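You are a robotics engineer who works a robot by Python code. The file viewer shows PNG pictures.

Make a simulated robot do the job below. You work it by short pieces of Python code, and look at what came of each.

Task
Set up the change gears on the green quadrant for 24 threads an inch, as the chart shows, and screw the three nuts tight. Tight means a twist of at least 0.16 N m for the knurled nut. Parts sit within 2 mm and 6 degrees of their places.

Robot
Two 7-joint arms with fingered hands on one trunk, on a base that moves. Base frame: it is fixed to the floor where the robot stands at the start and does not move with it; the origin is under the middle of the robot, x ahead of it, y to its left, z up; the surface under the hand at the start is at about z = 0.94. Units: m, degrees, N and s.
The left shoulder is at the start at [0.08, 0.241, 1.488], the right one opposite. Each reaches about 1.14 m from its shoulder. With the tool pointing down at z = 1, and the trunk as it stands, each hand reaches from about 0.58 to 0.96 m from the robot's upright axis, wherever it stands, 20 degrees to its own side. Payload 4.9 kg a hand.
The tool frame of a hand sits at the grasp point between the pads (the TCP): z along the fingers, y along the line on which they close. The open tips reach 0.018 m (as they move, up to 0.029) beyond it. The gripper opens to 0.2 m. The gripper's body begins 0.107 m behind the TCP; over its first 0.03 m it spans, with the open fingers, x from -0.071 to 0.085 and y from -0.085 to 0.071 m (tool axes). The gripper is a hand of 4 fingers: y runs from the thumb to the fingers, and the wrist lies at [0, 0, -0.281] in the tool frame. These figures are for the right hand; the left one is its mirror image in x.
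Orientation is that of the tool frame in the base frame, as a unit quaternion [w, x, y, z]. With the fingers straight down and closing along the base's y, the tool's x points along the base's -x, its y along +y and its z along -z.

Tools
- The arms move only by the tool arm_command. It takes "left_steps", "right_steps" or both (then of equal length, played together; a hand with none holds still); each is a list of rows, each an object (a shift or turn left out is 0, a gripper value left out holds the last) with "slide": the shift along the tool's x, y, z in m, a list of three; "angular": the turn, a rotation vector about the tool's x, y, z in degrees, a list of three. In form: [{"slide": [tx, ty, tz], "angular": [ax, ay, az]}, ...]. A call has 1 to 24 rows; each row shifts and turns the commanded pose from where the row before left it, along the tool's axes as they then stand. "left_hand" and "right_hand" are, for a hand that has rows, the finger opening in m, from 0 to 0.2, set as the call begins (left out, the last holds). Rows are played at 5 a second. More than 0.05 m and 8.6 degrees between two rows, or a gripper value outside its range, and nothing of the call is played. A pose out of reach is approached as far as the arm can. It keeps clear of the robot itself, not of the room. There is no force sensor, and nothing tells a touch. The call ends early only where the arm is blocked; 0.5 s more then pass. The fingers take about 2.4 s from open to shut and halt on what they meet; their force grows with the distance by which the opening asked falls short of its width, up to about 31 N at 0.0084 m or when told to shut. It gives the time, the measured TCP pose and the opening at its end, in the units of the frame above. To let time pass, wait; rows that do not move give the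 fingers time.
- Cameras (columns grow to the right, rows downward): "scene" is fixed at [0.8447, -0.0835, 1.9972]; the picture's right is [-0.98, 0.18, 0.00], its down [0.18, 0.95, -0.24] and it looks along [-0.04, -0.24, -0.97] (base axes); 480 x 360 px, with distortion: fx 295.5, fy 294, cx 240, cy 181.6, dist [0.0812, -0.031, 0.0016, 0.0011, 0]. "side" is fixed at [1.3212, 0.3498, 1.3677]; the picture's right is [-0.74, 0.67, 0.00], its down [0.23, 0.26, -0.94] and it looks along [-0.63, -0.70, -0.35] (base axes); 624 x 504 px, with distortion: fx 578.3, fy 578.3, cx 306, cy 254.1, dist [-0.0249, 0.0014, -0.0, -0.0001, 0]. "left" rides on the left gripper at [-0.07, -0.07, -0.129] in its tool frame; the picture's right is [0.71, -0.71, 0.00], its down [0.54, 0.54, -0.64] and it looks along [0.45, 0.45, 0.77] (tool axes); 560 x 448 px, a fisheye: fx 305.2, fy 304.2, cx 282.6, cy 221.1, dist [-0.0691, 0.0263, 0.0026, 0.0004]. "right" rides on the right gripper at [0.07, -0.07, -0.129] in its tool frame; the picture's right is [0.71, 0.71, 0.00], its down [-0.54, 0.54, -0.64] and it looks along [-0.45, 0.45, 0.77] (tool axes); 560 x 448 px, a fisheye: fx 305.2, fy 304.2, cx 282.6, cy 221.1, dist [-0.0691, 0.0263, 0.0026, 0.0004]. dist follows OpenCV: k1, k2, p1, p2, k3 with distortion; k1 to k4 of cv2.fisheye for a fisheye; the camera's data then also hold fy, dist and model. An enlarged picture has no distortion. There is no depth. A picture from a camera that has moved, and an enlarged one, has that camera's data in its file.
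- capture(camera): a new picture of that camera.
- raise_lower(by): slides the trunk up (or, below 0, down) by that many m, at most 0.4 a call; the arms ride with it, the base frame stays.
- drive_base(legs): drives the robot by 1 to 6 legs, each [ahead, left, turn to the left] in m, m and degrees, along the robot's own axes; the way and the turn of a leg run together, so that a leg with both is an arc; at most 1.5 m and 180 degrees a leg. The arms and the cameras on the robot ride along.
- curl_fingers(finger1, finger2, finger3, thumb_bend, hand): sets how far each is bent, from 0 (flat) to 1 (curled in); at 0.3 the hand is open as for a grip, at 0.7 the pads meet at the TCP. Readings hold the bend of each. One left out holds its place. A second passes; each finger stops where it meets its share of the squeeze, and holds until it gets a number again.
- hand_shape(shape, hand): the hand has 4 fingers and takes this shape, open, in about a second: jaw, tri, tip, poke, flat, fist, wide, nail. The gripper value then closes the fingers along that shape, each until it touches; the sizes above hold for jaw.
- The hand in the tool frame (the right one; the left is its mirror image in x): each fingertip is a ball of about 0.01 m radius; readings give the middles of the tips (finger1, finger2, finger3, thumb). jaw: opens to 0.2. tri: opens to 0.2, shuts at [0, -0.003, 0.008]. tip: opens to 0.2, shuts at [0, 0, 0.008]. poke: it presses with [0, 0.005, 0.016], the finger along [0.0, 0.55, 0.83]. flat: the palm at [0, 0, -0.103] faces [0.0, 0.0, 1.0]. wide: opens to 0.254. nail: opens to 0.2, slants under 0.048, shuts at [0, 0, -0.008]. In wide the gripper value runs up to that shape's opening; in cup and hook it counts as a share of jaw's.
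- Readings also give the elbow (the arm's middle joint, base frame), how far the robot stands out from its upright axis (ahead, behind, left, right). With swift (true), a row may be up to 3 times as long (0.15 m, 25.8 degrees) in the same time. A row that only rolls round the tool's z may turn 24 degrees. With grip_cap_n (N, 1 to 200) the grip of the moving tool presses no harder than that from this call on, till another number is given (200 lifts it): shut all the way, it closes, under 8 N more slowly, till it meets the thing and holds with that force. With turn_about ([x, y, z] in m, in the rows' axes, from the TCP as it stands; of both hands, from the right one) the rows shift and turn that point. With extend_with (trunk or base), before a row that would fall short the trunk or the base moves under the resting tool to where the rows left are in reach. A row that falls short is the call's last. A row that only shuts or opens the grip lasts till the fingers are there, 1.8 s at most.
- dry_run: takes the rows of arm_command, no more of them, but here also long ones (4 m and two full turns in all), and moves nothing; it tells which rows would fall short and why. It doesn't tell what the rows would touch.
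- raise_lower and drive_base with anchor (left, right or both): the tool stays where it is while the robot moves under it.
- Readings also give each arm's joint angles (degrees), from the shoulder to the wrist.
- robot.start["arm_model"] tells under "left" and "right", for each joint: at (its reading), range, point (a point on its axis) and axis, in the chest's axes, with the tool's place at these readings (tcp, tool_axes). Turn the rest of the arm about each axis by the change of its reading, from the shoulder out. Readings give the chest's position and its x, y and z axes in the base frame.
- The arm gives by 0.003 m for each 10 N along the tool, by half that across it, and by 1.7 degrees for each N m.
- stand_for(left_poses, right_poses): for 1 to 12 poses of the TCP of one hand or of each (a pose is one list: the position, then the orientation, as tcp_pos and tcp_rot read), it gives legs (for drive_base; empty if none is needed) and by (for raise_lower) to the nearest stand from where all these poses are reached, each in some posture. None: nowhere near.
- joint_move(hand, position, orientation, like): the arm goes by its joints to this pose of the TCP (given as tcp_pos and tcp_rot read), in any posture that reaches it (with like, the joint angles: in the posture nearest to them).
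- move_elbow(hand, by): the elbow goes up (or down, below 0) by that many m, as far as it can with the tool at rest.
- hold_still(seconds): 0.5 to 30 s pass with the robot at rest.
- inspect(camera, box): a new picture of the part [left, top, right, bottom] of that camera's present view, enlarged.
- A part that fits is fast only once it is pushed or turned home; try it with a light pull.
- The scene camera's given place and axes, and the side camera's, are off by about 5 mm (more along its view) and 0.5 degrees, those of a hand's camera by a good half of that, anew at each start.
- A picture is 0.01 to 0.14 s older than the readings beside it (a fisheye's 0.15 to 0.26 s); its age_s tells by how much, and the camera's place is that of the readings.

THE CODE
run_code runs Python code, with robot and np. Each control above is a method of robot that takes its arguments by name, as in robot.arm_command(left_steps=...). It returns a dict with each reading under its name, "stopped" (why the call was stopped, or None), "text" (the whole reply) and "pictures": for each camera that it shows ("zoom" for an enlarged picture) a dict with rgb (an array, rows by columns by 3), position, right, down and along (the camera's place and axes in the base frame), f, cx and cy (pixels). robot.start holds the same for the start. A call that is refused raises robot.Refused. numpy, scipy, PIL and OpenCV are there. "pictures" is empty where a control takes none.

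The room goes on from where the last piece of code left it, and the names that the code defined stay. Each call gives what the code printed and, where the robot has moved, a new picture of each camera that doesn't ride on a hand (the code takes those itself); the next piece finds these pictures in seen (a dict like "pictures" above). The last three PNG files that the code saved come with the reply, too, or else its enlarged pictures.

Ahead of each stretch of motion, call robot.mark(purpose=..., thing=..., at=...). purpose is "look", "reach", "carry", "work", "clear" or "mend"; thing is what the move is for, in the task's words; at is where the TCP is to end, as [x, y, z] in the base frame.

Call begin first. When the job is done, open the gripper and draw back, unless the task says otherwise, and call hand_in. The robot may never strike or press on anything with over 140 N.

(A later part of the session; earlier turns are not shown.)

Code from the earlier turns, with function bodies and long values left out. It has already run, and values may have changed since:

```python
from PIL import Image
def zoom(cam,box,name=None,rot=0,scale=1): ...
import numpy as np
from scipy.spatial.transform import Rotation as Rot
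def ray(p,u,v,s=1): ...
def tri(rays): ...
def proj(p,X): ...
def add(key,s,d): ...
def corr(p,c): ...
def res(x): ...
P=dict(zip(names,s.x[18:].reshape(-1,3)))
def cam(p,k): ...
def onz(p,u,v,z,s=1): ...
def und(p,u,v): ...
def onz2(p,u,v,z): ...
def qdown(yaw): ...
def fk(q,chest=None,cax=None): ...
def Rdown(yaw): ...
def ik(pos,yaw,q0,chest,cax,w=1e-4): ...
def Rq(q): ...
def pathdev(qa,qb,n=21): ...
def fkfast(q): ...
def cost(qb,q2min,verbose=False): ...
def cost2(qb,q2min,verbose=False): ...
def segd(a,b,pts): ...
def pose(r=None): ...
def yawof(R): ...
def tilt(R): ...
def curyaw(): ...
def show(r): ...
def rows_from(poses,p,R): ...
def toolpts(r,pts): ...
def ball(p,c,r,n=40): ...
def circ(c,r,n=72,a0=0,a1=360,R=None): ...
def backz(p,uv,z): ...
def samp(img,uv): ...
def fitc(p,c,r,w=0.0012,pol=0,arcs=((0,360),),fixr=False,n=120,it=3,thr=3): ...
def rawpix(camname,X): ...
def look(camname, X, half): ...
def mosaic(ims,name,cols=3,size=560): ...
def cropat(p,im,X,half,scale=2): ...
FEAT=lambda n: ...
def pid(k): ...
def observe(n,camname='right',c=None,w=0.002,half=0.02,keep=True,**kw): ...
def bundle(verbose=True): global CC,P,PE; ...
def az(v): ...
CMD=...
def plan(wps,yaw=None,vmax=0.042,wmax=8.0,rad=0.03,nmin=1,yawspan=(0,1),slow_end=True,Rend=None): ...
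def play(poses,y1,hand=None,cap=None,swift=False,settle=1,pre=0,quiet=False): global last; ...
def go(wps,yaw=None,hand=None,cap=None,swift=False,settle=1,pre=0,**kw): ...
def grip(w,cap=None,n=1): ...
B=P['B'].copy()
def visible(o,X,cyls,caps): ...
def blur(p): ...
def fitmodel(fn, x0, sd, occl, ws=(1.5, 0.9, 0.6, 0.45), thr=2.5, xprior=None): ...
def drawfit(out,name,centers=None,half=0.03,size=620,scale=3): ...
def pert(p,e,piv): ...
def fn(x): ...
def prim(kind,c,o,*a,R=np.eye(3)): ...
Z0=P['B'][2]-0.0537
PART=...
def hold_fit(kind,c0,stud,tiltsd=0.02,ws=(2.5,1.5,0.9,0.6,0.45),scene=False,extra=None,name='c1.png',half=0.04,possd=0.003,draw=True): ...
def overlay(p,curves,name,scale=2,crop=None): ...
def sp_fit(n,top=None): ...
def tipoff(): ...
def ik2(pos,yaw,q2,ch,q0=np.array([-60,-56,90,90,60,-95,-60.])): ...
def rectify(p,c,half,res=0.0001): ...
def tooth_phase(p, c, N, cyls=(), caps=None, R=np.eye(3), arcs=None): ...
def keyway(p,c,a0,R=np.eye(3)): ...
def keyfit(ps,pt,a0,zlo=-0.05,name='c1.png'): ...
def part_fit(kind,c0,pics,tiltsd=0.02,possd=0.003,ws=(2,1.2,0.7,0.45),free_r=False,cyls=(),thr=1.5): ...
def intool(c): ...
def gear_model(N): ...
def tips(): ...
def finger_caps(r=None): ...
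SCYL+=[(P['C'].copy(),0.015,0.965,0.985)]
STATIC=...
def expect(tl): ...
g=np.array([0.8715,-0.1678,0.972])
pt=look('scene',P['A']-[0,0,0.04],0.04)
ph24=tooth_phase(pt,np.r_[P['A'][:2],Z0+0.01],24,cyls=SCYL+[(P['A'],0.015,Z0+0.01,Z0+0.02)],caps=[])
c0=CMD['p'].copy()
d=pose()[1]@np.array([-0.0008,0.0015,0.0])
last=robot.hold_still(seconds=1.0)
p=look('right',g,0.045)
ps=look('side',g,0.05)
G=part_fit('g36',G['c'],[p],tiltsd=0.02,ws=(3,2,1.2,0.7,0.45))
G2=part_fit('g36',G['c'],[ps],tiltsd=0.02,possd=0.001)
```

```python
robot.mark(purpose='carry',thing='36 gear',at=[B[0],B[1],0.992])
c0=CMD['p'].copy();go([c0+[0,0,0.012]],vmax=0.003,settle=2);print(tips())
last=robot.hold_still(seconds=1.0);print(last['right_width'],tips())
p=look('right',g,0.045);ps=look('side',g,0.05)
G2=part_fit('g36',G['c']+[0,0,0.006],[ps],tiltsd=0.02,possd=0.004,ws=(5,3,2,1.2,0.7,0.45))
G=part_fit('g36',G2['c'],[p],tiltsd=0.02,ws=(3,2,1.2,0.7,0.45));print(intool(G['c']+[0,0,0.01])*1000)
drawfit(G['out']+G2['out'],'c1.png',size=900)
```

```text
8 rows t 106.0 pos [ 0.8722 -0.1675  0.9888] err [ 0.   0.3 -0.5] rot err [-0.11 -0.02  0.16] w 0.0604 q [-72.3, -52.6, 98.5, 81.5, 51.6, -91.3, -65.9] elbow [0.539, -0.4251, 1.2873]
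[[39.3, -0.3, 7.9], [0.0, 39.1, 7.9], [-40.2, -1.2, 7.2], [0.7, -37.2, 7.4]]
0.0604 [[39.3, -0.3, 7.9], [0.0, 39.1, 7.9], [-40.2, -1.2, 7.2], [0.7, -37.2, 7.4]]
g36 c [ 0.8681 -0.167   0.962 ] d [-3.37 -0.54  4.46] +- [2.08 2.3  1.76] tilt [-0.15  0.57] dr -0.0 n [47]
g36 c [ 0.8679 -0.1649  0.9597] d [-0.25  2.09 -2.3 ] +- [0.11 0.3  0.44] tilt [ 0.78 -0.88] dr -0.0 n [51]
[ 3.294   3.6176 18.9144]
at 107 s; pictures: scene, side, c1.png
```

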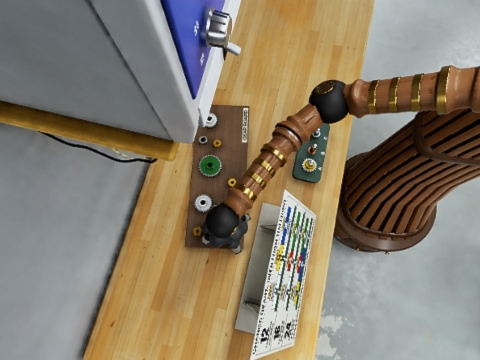

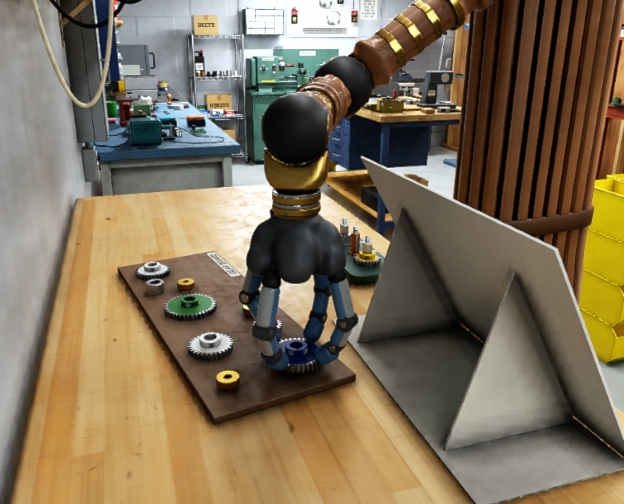

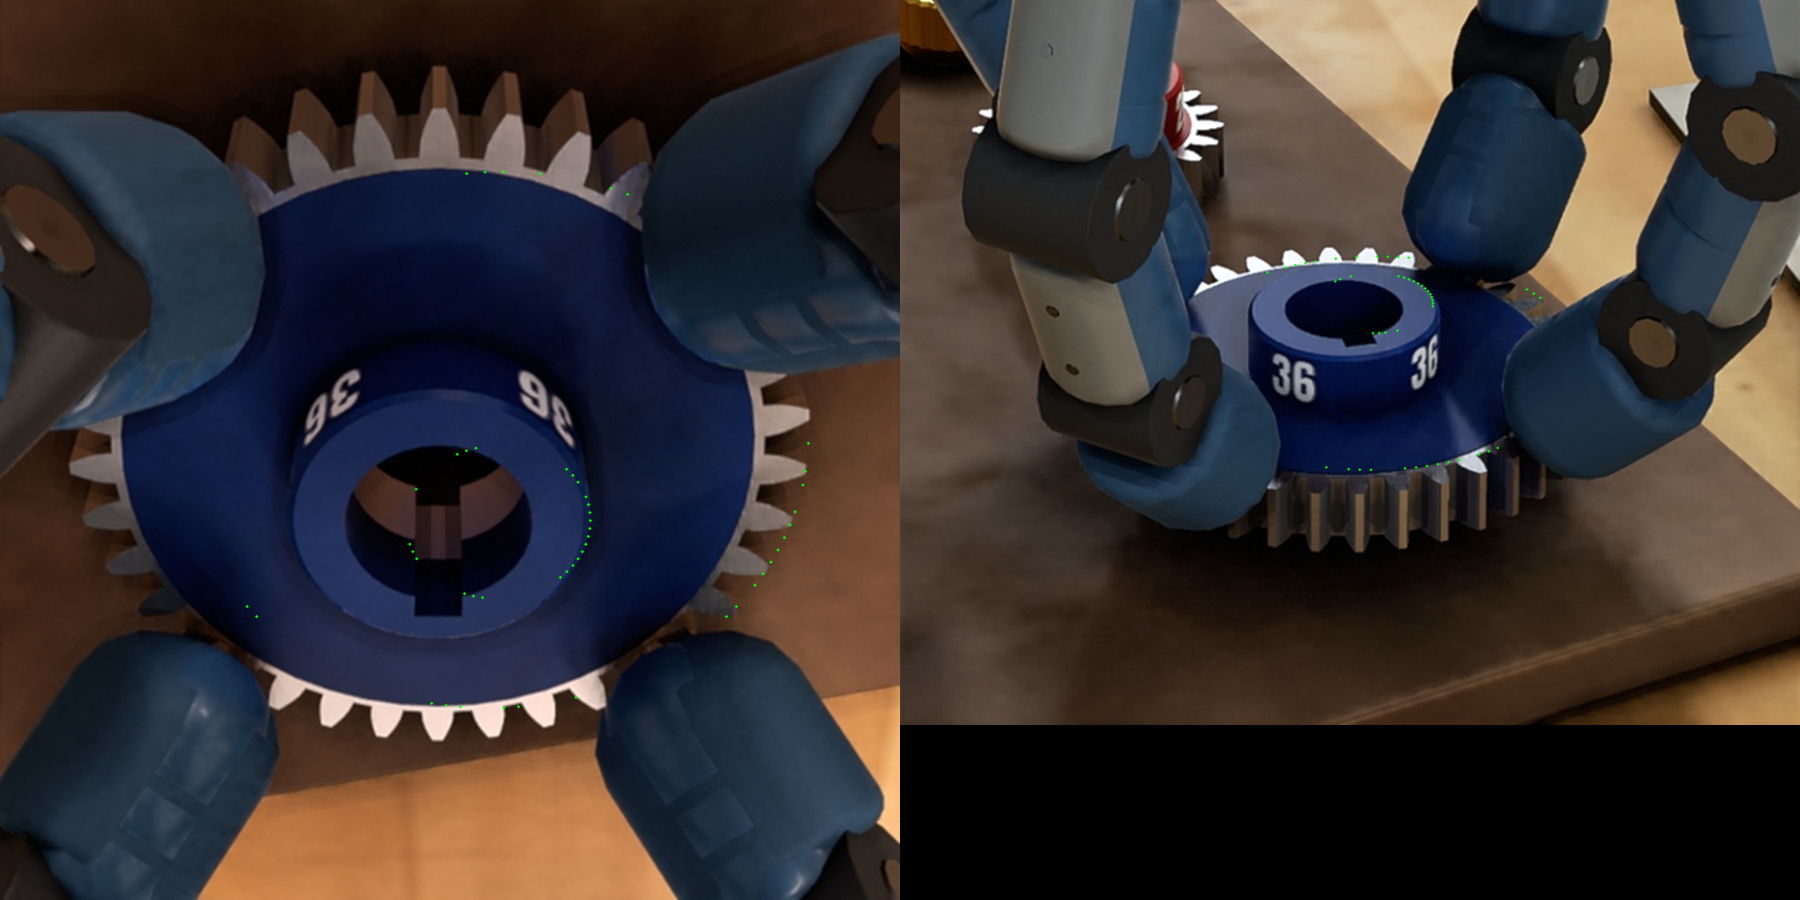

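```python
G=part_fit('g36',expect([-0.0012,0.0005,0.0273]),[p],tiltsd=0.02,ws=(1.5,1.0,0.7,0.45));IT=intool(G['c']);print(IT*1000)
G2=part_fit('g36',G['c'],[ps],tiltsd=0.02,possd=0.001)
print(tooth_phase(p,G['c']+[0,0,0.01],36),curyaw())
drawfit(G['out']+G2['out'],'c1.png',size=700)
```

```text
g36 c [ 0.8726 -0.1688  0.9615] d [-0.48 -2.31  0.17] +- [0.05 0.09 0.14] tilt [-0.1  -0.44] dr -0.0 n [133]
[-0.0299 -1.5502 27.1353]
g36 c [ 0.8725 -0.1693  0.9616] d [-0.14 -0.51  0.09] +- [0.54 0.62 0.47] tilt [-0.32 -0.18] dr -0.0 n [101]
(np.float64(2.9816240067523223), [(30, -0.07), (60, -0.04), (120, 0.41), (150, 0.41), (210, 0.01), (240, -0.26), (330, -0.13)]) 18.05839769344007
at 107 s; pictures: c1.png
```

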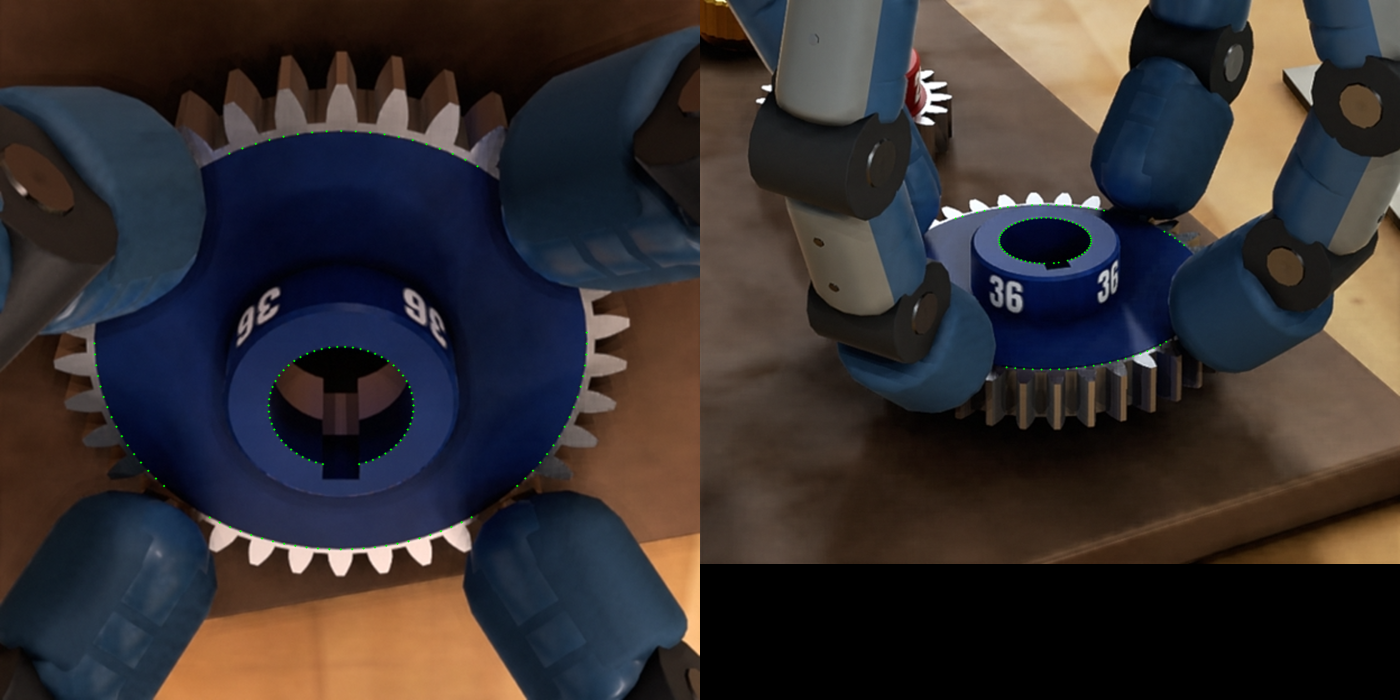

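```python
off=Rdown(15.4)@np.array([IT[0],IT[1],0]);t=B-off+[0.001,0.0005,0];c0=CMD['p'].copy()
poses,y1=plan([(c0[0],c0[1],1.025),(0.845,-0.36,1.035),(0.68,-0.43,1.06),(t[0],t[1],1.066),(t[0],t[1],1.051)],yaw=15.4,vmax=0.03,rad=0.06)
print(len(poses));play(poses,y1,settle=0)
go([(t[0],t[1],1.0385)],vmax=0.005,settle=3);print(tips())
SCYL+=[(P['A'].copy(),0.0215,0.965,0.975),(P['A'].copy(),0.015,0.975,0.985)]
STATIC=[(c,k) for c,k in STATIC if not(np.allclose(c,P['A']) and (k[0]=='s' or k[2]<-0.05))]+[(P['A'].copy(),('s',0.009,-0.032,-0.017,8))]
F=hold_fit('g36',expect(IT),'B',ws=(2.0,1.3,0.9,0.6,0.45),half=0.046)
print(tooth_phase(F['hp'],F['c']+[0,0,0.01],36,cyls=[(F['c'],0.015,F['c'][2]+0.01,F['c'][2]+0.02)]))
```

```text
22
22 rows t 111.8 pos [ 0.5187 -0.3982  1.0488] err [ 0.1 -0.7 -2.2] rot err [-0.2  -0.26  0.23] w 0.0604 q [1.0, -51.4, 66.1, 136.6, 47.0, -103.4, -75.2] elbow [0.145, -0.5804, 1.2609]
6 rows t 113.0 pos [ 0.5187 -0.3954  1.0371] err [ 0.1  2.1 -1.4] rot err [-0.2  -0.26  0.23] w 0.0604 q [1.5, -51.2, 64.4, 135.5, 45.8, -101.9, -75.6] elbow [0.1457, -0.5748, 1.2603]
[[39.3, -0.3, 7.9], [0.0, 39.1, 7.9], [-40.2, -1.2, 7.2], [0.7, -37.2, 7.4]]
part-stud mm [ 0.37  1.8  -8.36] +- [0.05 0.06 0.09] tilt rotvec deg [-0.48 -0.46] +- [0.11 0.13] cam err [-0.35  0.41  0.83] [-0.08  0.04 -0.07] side [-0.34 -0.12] n [80, 129, 75, 39, 0, 54]
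(np.float64(0.22966144144162376), [(30, 0.57), (60, 0.12), (120, -3.89), (150, 4.02), (210, -0.19), (240, 0.01), (330, -0.15)])
at 113 s; pictures: scene, side, c1.png
```

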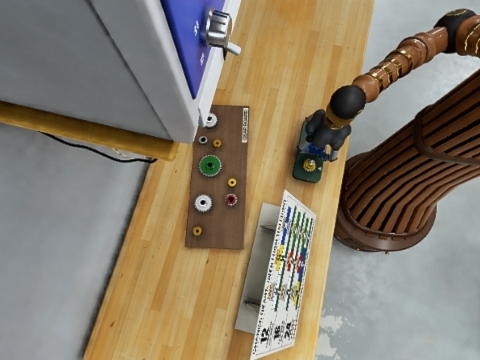

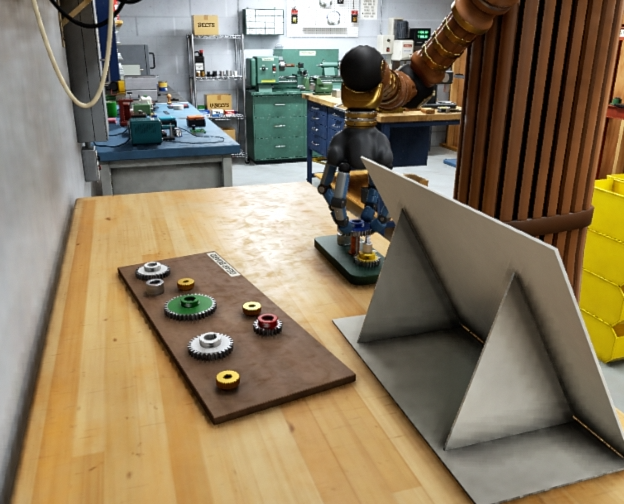

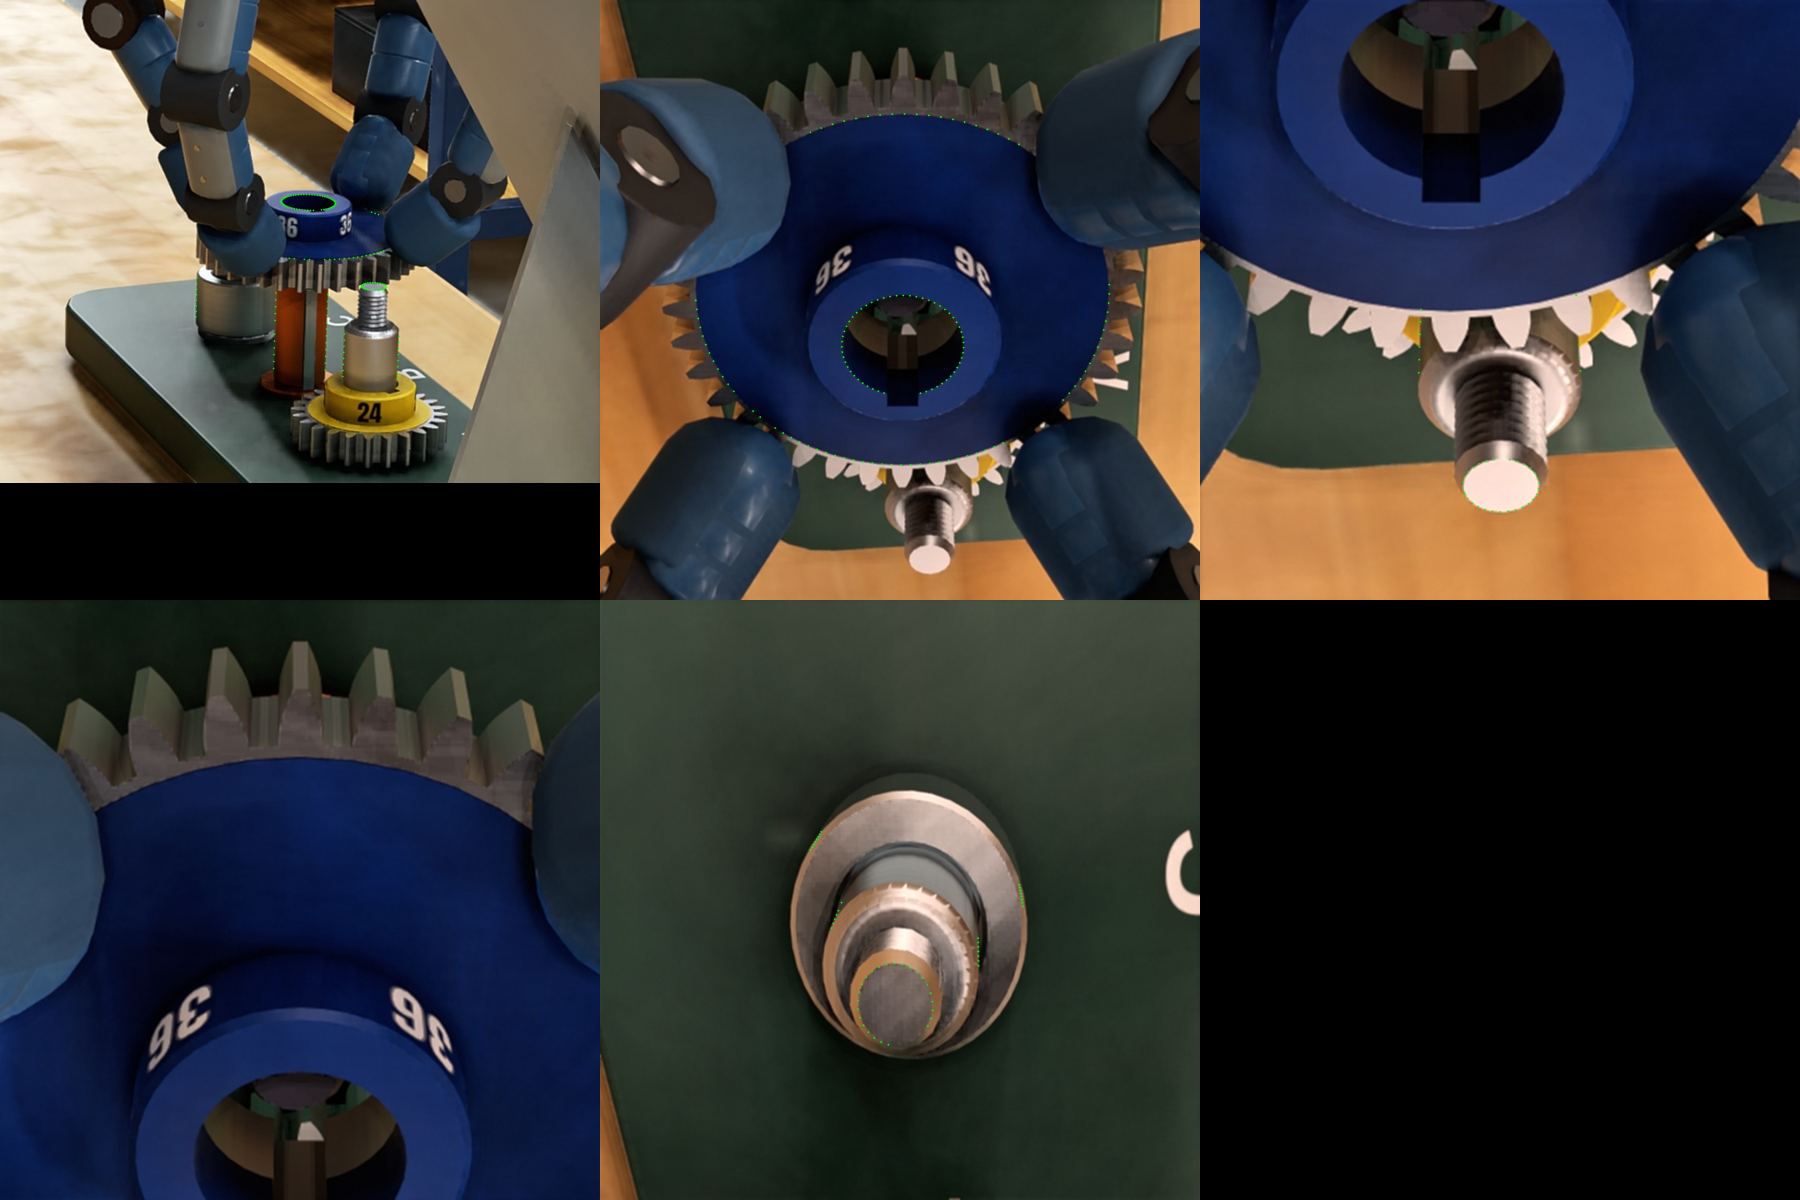

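```python
c0=CMD['p'].copy();d=np.array([-0.00035,-0.0015,0])
go([c0+d+[0,0,-0.002],c0+d+[0,0,-0.021]],vmax=0.004,rad=0.002,settle=2);print(tips())
F=hold_fit('g36',P['B']+[0,0,-0.0293],'B',ws=(1.5,0.9,0.6,0.45),half=0.046,draw=False);drawfit(F['out'][:3],'c1.png',size=800)
print(intool(F['c']-F['cam'][:3])*1000,tooth_phase(F['hp'],F['c']+[0,0,0.01],36,cyls=[(F['c'],0.015,F['c'][2]+0.01,F['c'][2]+0.02)]))
```

```text
10 rows t 115.1 pos [ 0.5169 -0.3979  1.0306] err [-1.3  1.1 13.1] rot err [ 0.15 -1.14  0.23] w 0.0608 q [2.5, -51.5, 63.3, 135.0, 45.0, -100.0, -76.5] elbow [0.1404, -0.573, 1.26]
[[39.3, -0.3, 7.9], [0.0, 39.1, 7.4], [-40.2, -0.5, 7.4], [0.7, -37.2, 7.4]]
part-stud mm [ -1.25  -0.66 -31.16] +- [0.1  0.09 0.11] tilt rotvec deg [ 0.69 -0.13] +- [0.27 0.24] cam err [-0.89 -1.31 -0.14] [-0.13 -0.   -0.02] side [-0.28 -0.06] n [42, 23, 72, 43, 30, 51]
[ 0.348  -0.9826 42.7795] (np.float64(8.554390088811905), [(0, -2.45), (30, 2.54), (60, 0.8), (90, -1.59), (120, 2.02), (210, -0.05), (240, -1.58)])
at 115 s; pictures: scene, side, c1.png
```

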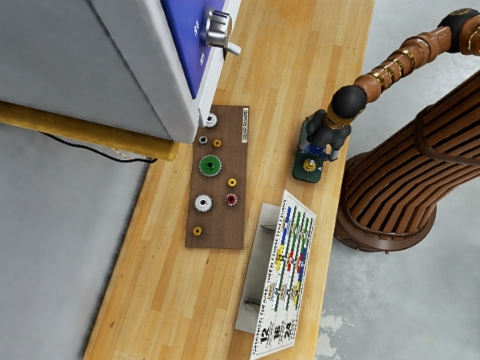

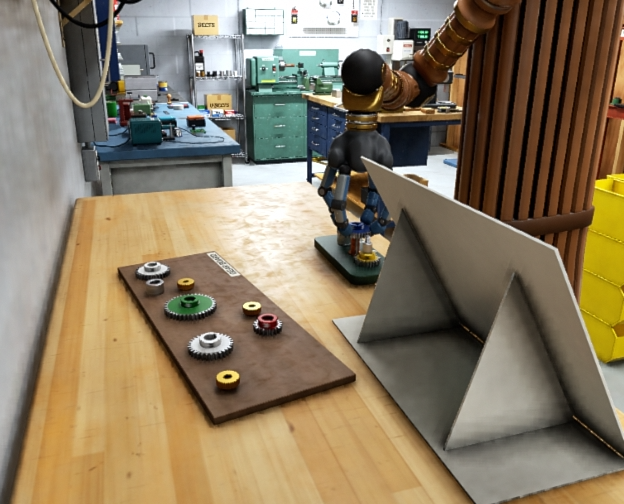

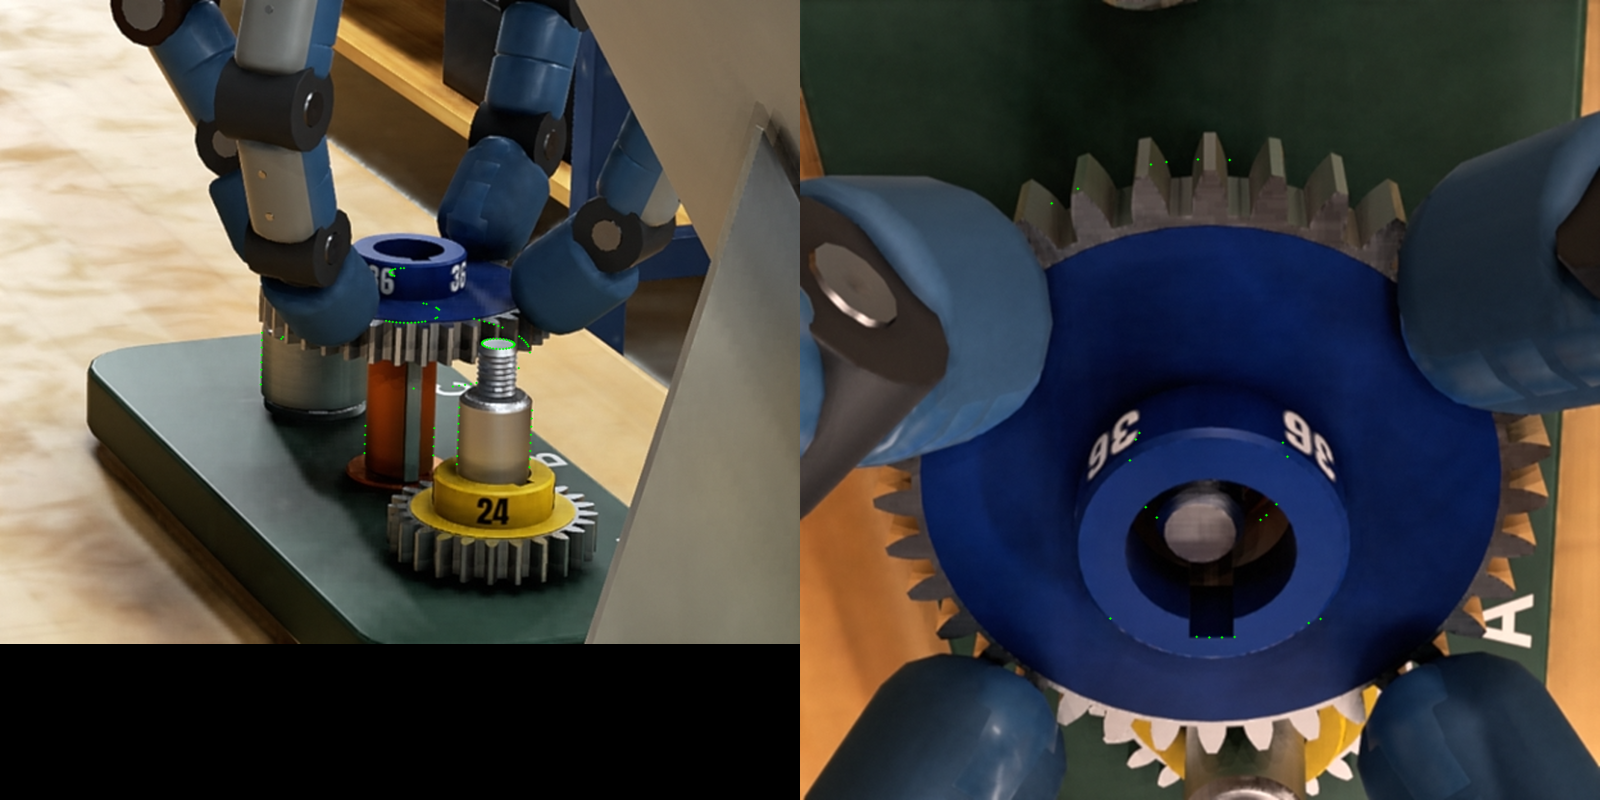

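```python
F=hold_fit('g36',expect(IT),'B',ws=(2,1.3,0.9,0.6,0.45),half=0.046,draw=False)
robot.mark(purpose='mend',thing='36 gear',at=[B[0],B[1],1.034])
go([CMD['p']+[0,0,0.0175]],vmax=0.007,settle=3);print(tips())
F=hold_fit('g36',expect(IT),'B',ws=(2,1.3,0.9,0.6,0.45),half=0.046,draw=False);drawfit(F['out'][:3],'c1.png',size=800)
print(intool(F['c']-F['cam'][:3])*1000,tooth_phase(F['hp'],F['c']+[0,0,0.01],36,cyls=[(F['c'],0.015,F['c'][2]+0.01,F['c'][2]+0.02)],arcs=[(200,280)]))
p=look('right',P['B'],0.012);Image.fromarray(np.clip(overlay(p,[],None).astype(float)*2,0,255).astype(np.uint8)).save('c2.png')
```

```text
part-stud mm [ -1.62  -0.62 -14.07] +- [0.04 0.06 0.08] tilt rotvec deg [ 0.16 -1.61] +- [0.11 0.13] cam err [-0.92 -1.37 -0.04] [-0.16  0.04 -0.03] side [-0.24 -0.03] n [76, 127, 76, 43, 0, 52]
6 rows t 116.6 pos [ 0.5176 -0.3996  1.0334] err [-0.6 -0.6 -1.6] rot err [-0.07 -0.36  0.23] w 0.0604 q [1.8, -51.6, 64.0, 135.2, 45.7, -101.2, -75.9] elbow [0.1433, -0.5774, 1.2597]
[[39.3, -0.3, 7.9], [-0.2, 38.9, 8.3], [-40.2, -1.4, 8.4], [0.7, -37.2, 7.4]]
part-stud mm [ -1.31  -0.65 -11.31] +- [0.04 0.06 0.08] tilt rotvec deg [-0.28 -0.54] +- [0.11 0.13] cam err [-1.24 -1.04  1.11] [-0.15  0.03 -0.05] side [-0.17 -0.02] n [76, 127, 79, 44, 0, 58]
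[-0.3377  0.4678 26.976 ] (np.float64(0.02545114098662489), [(210, -0.38), (240, 0.27)])
at 117 s; pictures: scene, side, c1.png, c2.png
```

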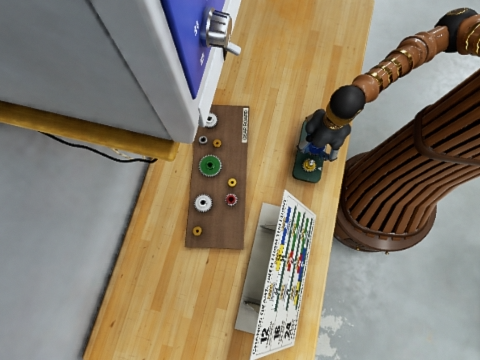

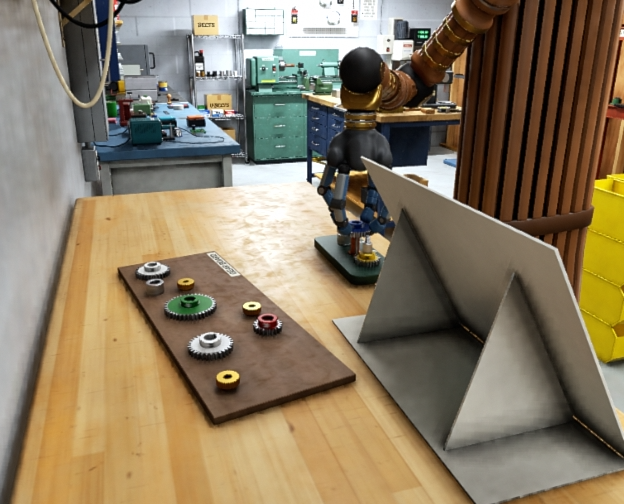

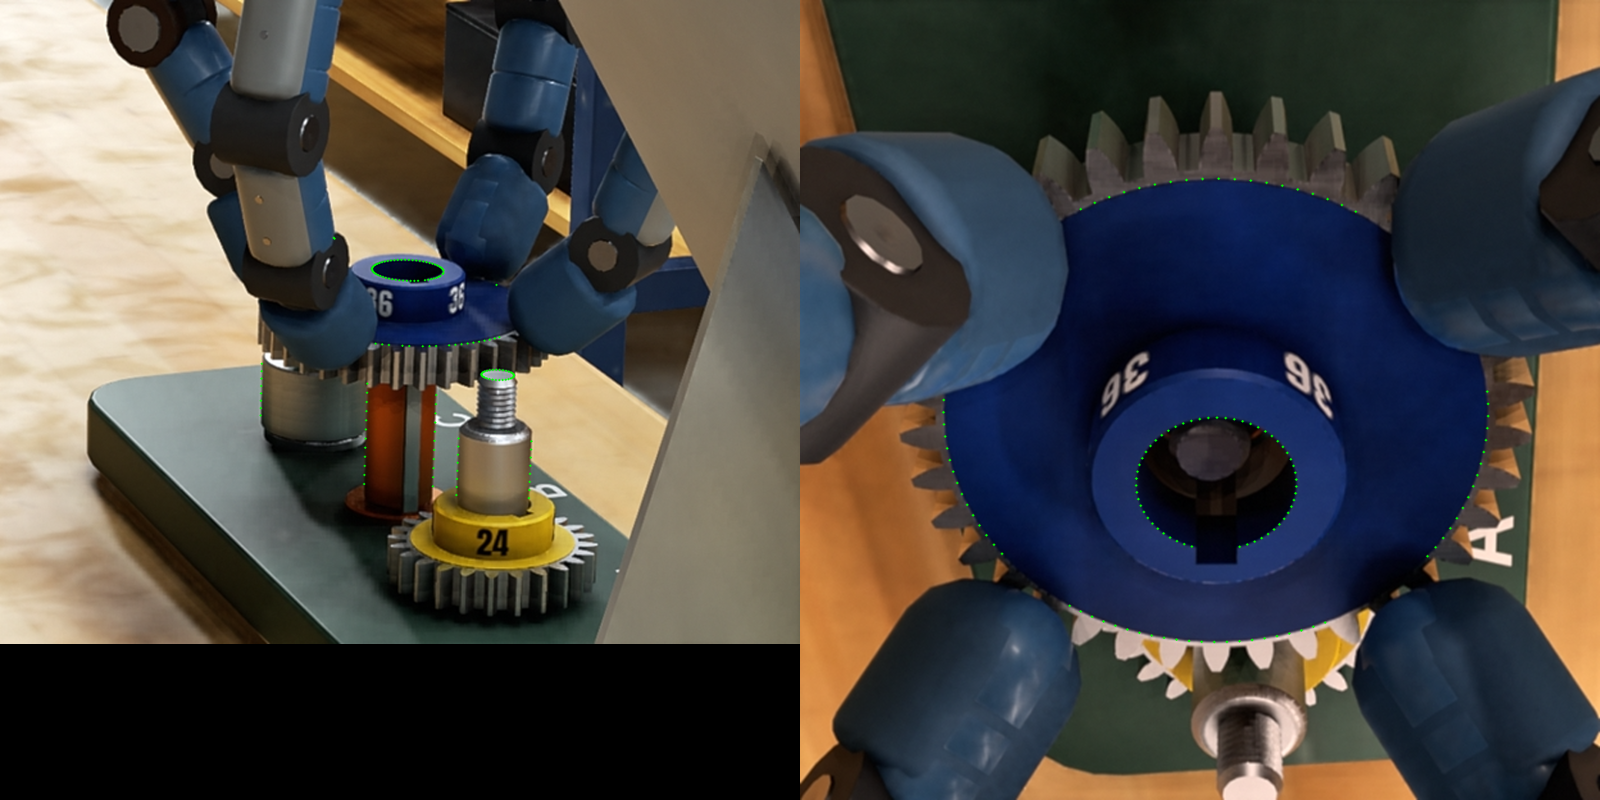

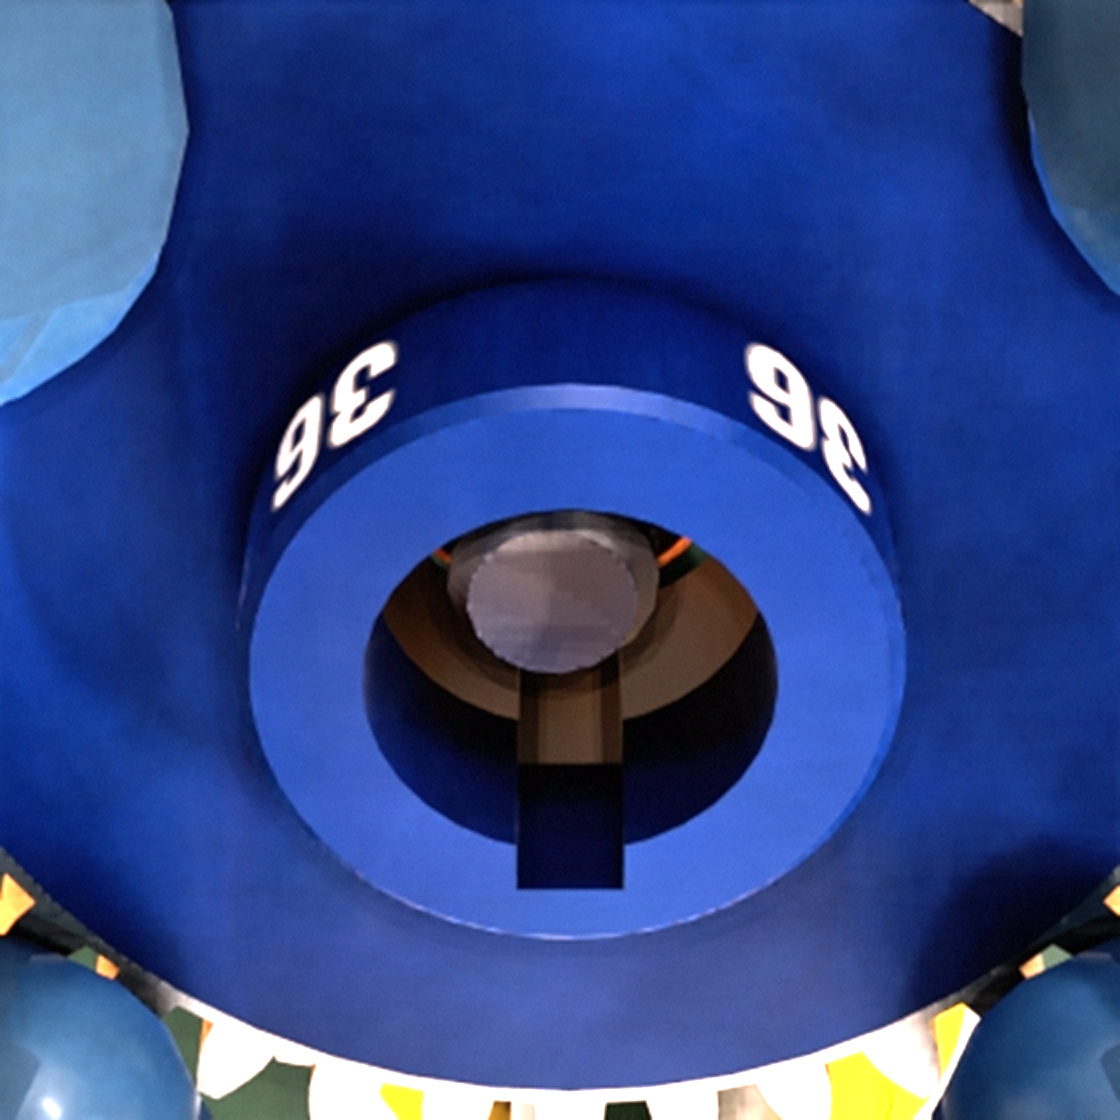

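```python
robot.mark(purpose='carry',thing='36 gear',at=[B[0],B[1],0.992])
def meas(kind,stud,half=0.046,draw=False):
    global F
    F=hold_fit(kind,expect(IT),stud,ws=(2,1.3,0.9,0.6,0.45),half=half,draw=False)
    if draw: drawfit(F['out'][:3],'c1.png',size=800)
    return F['c']-P[stud]
d=-(F['c']-B);d[2]=-0.0018
go([CMD['p']+d],nmin=2,settle=2);o=meas('g36','B')
```

```text
4 rows t 117.4 pos [ 0.518  -0.3995  1.0324] err [-1.6 -1.2 -0.8] rot err [-0.07 -0.36  0.23] w 0.0604 q [1.8, -51.6, 63.8, 135.1, 45.6, -101.0, -76.0] elbow [0.1433, -0.5774, 1.2597]
part-stud mm [ -0.8   -0.93 -13.01] +- [0.04 0.06 0.08] tilt rotvec deg [-0.25 -0.52] +- [0.11 0.13] cam err [ 0.11 -0.16 -0.9 ] [-0.17 -0.03  0.02] side [-0.15 -0.04] n [76, 126, 81, 43, 0, 58]
at 117 s; pictures: scene, side, 467_zoom.png, 469_zoom.png, 471_zoom.png
```

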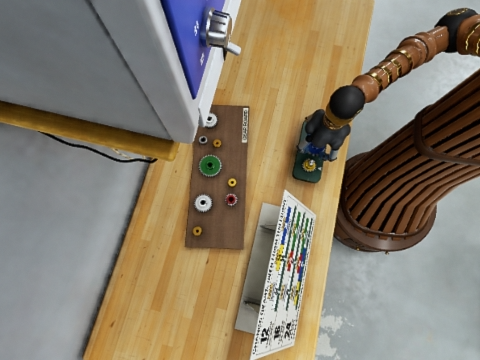

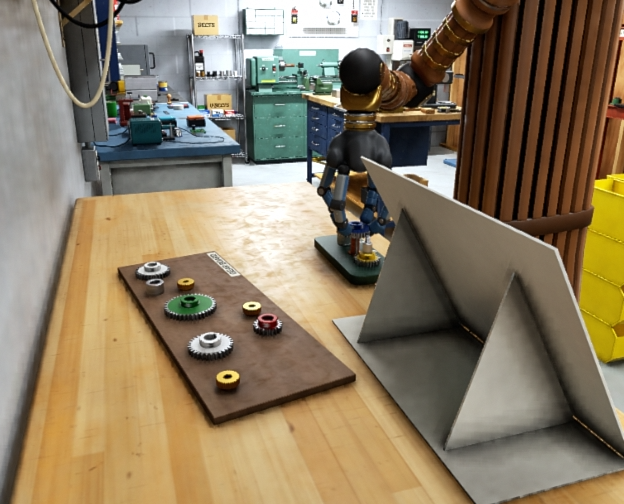

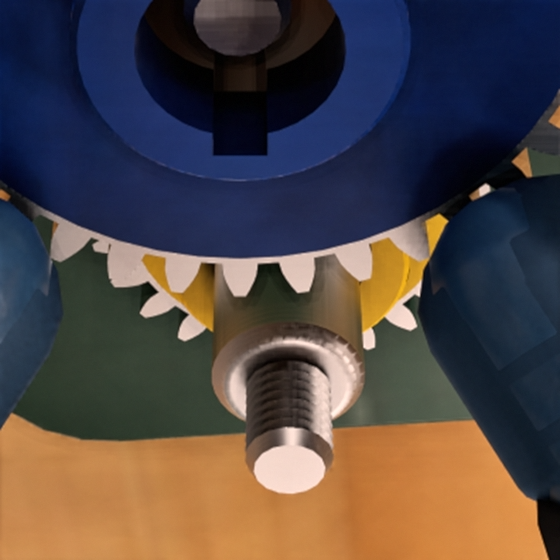

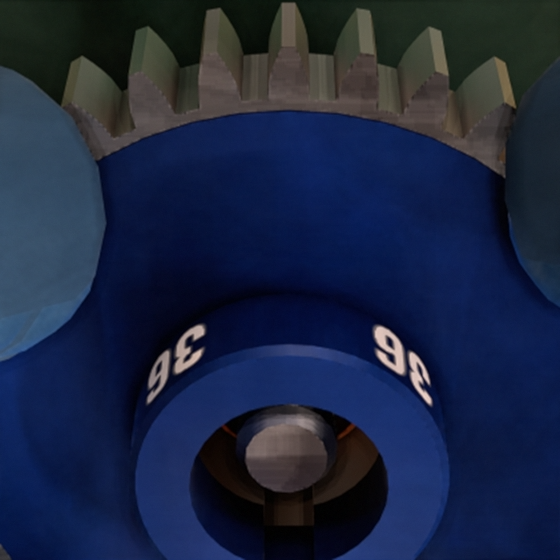

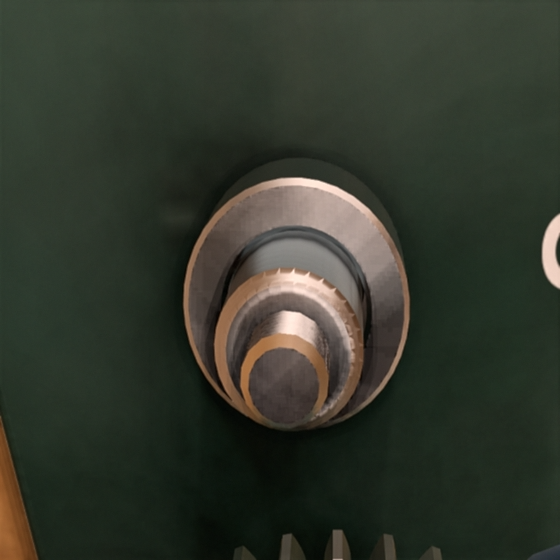

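```python
d=-o;d[2]=-0.0005
go([CMD['p']+d],nmin=2,settle=2);o=meas('g36','B',draw=True)
```

```text
4 rows t 118.3 pos [ 0.5186 -0.3978  1.0324] err [-1.7 -0.4 -0.3] rot err [-0.07 -0.36  0.23] w 0.0604 q [1.5, -51.4, 63.9, 135.0, 45.5, -101.1, -75.8] elbow [0.1457, -0.5765, 1.2616]
part-stud mm [  2.26   1.55 -12.59] +- [0.06 0.08 0.09] tilt rotvec deg [-0.27 -0.69] +- [0.13 0.15] cam err [-0.04  0.14  1.02] [-0.29 -0.09  0.08] side [-0.21  0.05] n [78, 122, 74, 25, 0, 35]
at 118 s; pictures: scene, side, c1.png
```

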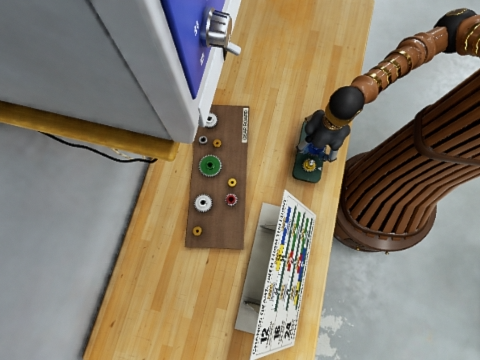

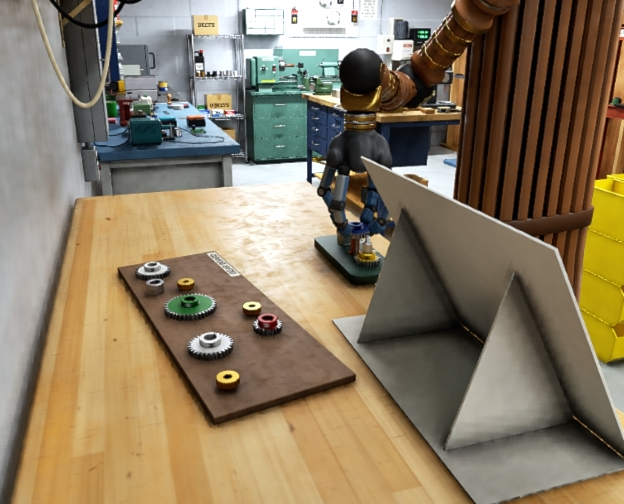

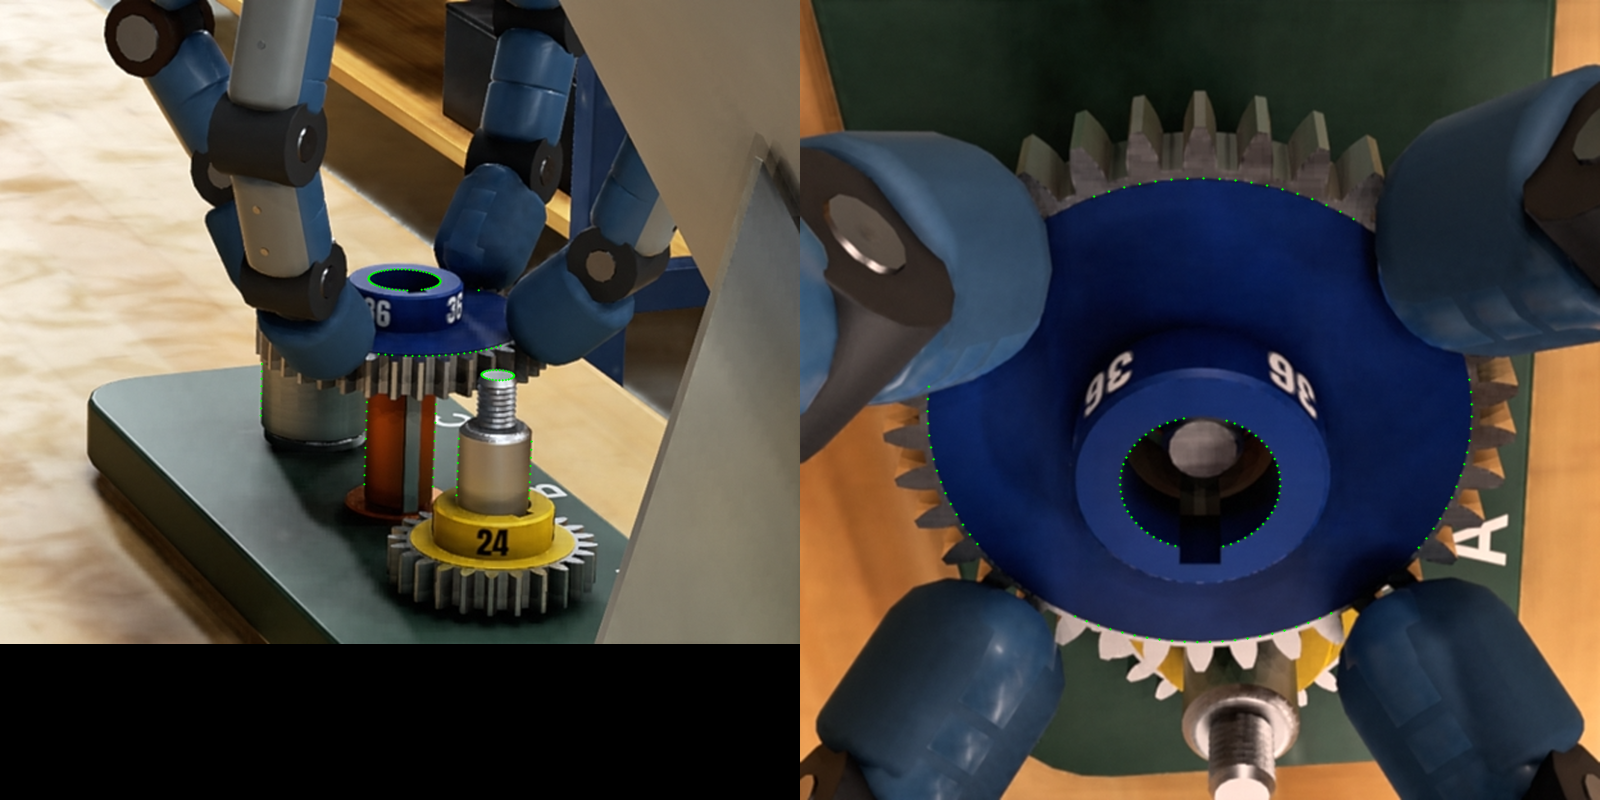

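```python
def hold_fit(kind,c0,stud,tiltsd=0.02,ws=(1.5,0.9,0.6,0.45),name='c1.png',half=0.04,possd=0.003,draw=False,hint=None):
    M=PART[kind];c0=np.array(c0,float);piv=pose()[0];rb=M.get('rb',0.00925)
    ps=look('side',(c0+P[stud])/2,0.04)
    hp=[look('right',c0+[0,0,M['h']*0.5],half)]+[look('right',P[n]-[0,0,0.015],0.028) for n in 'ABC']
    caps=finger_caps()
    def vis(p,X,c):
        own=[(c,r,c[2]+a,c[2]+b_) for r,a,b_ in M['cy']];o=p['position']
        t=(c[2]+M['h']-X[:,2])/(o[2]-X[:,2]);Y=X+(o-X)*t[:,None]
        thru=(np.linalg.norm((X-c)[:,:2],axis=1)<rb-0.001)&(np.linalg.norm((Y-c)[:,:2],axis=1)<rb-0.0008)
        return visible(o,X,SCYL,caps)&(visible(o,X,own,[])|thru)
    # coarse start: score edge strength over a grid of shifts, for the still things and for the part
    def score(p,X,T):
        uv=proj(p,X);tt=proj(p,X+T*1e-4)-uv;nn=np.stack([-tt[:,1],tt[:,0]],1);nn/=np.linalg.norm(nn,axis=1)[:,None]+1e-12
        H,W=p['rgb'].shape[:2];ok=(uv[:,0]>3)&(uv[:,0]<W-4)&(uv[:,1]>3)&(uv[:,1]<H-4)
        return (np.sqrt(np.linalg.norm(samp(blur(p),uv+nn*1.3)-samp(blur(p),uv-nn*1.3),axis=1))*ok).sum()
    def stack(L): return np.vstack([l[0] for l in L]),np.vstack([l[1] for l in L])
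    S=[]
    for h,n in zip(hp[1:],'ABC'):
        X,T=stack([prim(k[0],cc,h['position'],*k[1:]) for cc,k in STATIC if np.linalg.norm((cc-P[n])[:2])<0.01]);v=vis(h,X,c0)
        if v.any(): S.append((h,X[v],T[v]))
    gr=np.arange(-0.003,0.00301,0.00025)
    best=max(((sum(score(h,X-[a,b_,dz],T) for h,X,T in S),a,b_,dz) for a in gr for b_ in gr for dz in (-0.0015,0,0.0015)))
    e0=np.array(best[1:])
    X,T=stack([prim(k[0],c0,hp[0]['position'],*k[1:]) for k in M['pr']]);v=vis(hp[0],X,c0)
    b2=max(((score(hp[0],X[v]+[a,b_,0],T[v]),a,b_) for a in gr for b_ in gr));d0=np.r_[b2[1:],0]+e0
    def fn(x):
        c=c0+x[:3];R=Rot.from_rotvec([x[3],x[4],0]).as_matrix();c=c+np.array([0,0,M['h']/2])-R@[0,0,M['h']/2]
        s=pert(ps,np.r_[np.array([-0.68,0.73,0])*x[11]+[0,0,x[12]],0,0,0],piv);H=[pert(h,x[5:11],piv) for h in hp]
        it=[(q,*stack([prim(k[0],c,q['position'],*k[1:],R=R) for k in M['pr']])) for q in (s,H[0])]
        it.append((s,*stack([prim(k[0],cc,s['position'],*k[1:]) for cc,k in STATIC])))
        for h,n in zip(H[1:],'ABC'):
            it.append((h,*stack([prim(k[0],cc,h['position'],*k[1:]) for cc,k in STATIC if np.linalg.norm((cc-P[n])[:2])<0.01])))
        return it
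    sd=[possd]*3+[tiltsd]*2+[0.001]*3+[np.radians(0.2)]*3+[0.0003]*2
    x0=np.zeros(13);x0[:3]=d0;x0[5:8]=e0;x0[11]=-0.0002;xp=np.zeros(13);xp[11]=-0.0002
    x,e,out=fitmodel(fn,x0,sd,lambda p,X,x:vis(p,X,c0+x[:3]),ws=ws,xprior=xp,thr=1.5)
    c=c0+x[:3];print('part-stud mm',((c-P[stud])*1000).round(2),'+-',(e[:3]*1000).round(2),'tilt',np.degrees(x[3:5]).round(2),'cam err',(x[5:8]*1000).round(2),np.degrees(x[8:11]).round(2),'side',(x[11:]*1000).round(2),'n',[int(o[2].sum()) for o in out],'start',(e0*1000).round(1))
    if draw: drawfit(out,name,None,size=600)
    return dict(c=c,tilt=x[3:5],cam=x[5:11],out=out,hp=pert(hp[0],x[5:11],piv),ps=out[0][0],H=[o[0] for o in out[3:]])
def meas(kind,stud,half=0.046,draw=True):
    global F
    F=hold_fit(kind,expect(IT),stud,half=half)
    if draw:
        k='ABC'.index(stud);drawfit([F['out'][0],F['out'][2],F['out'][1],F['out'][3+k]],'c1.png',size=600)
    return F['c']-P[stud]
o=meas('g36','B')
```

```text
part-stud mm [  0.63   0.3  -13.33] +- [0.04 0.06 0.08] tilt [-0.29 -0.36] cam err [-1.49 -0.9  -0.13] [-0.18  0.05 -0.11] side [-0.2  -0.07] n [78, 122, 74, 43, 23, 57] start [-1.5 -1.   0. ]
at 118 s; pictures: c1.png
```

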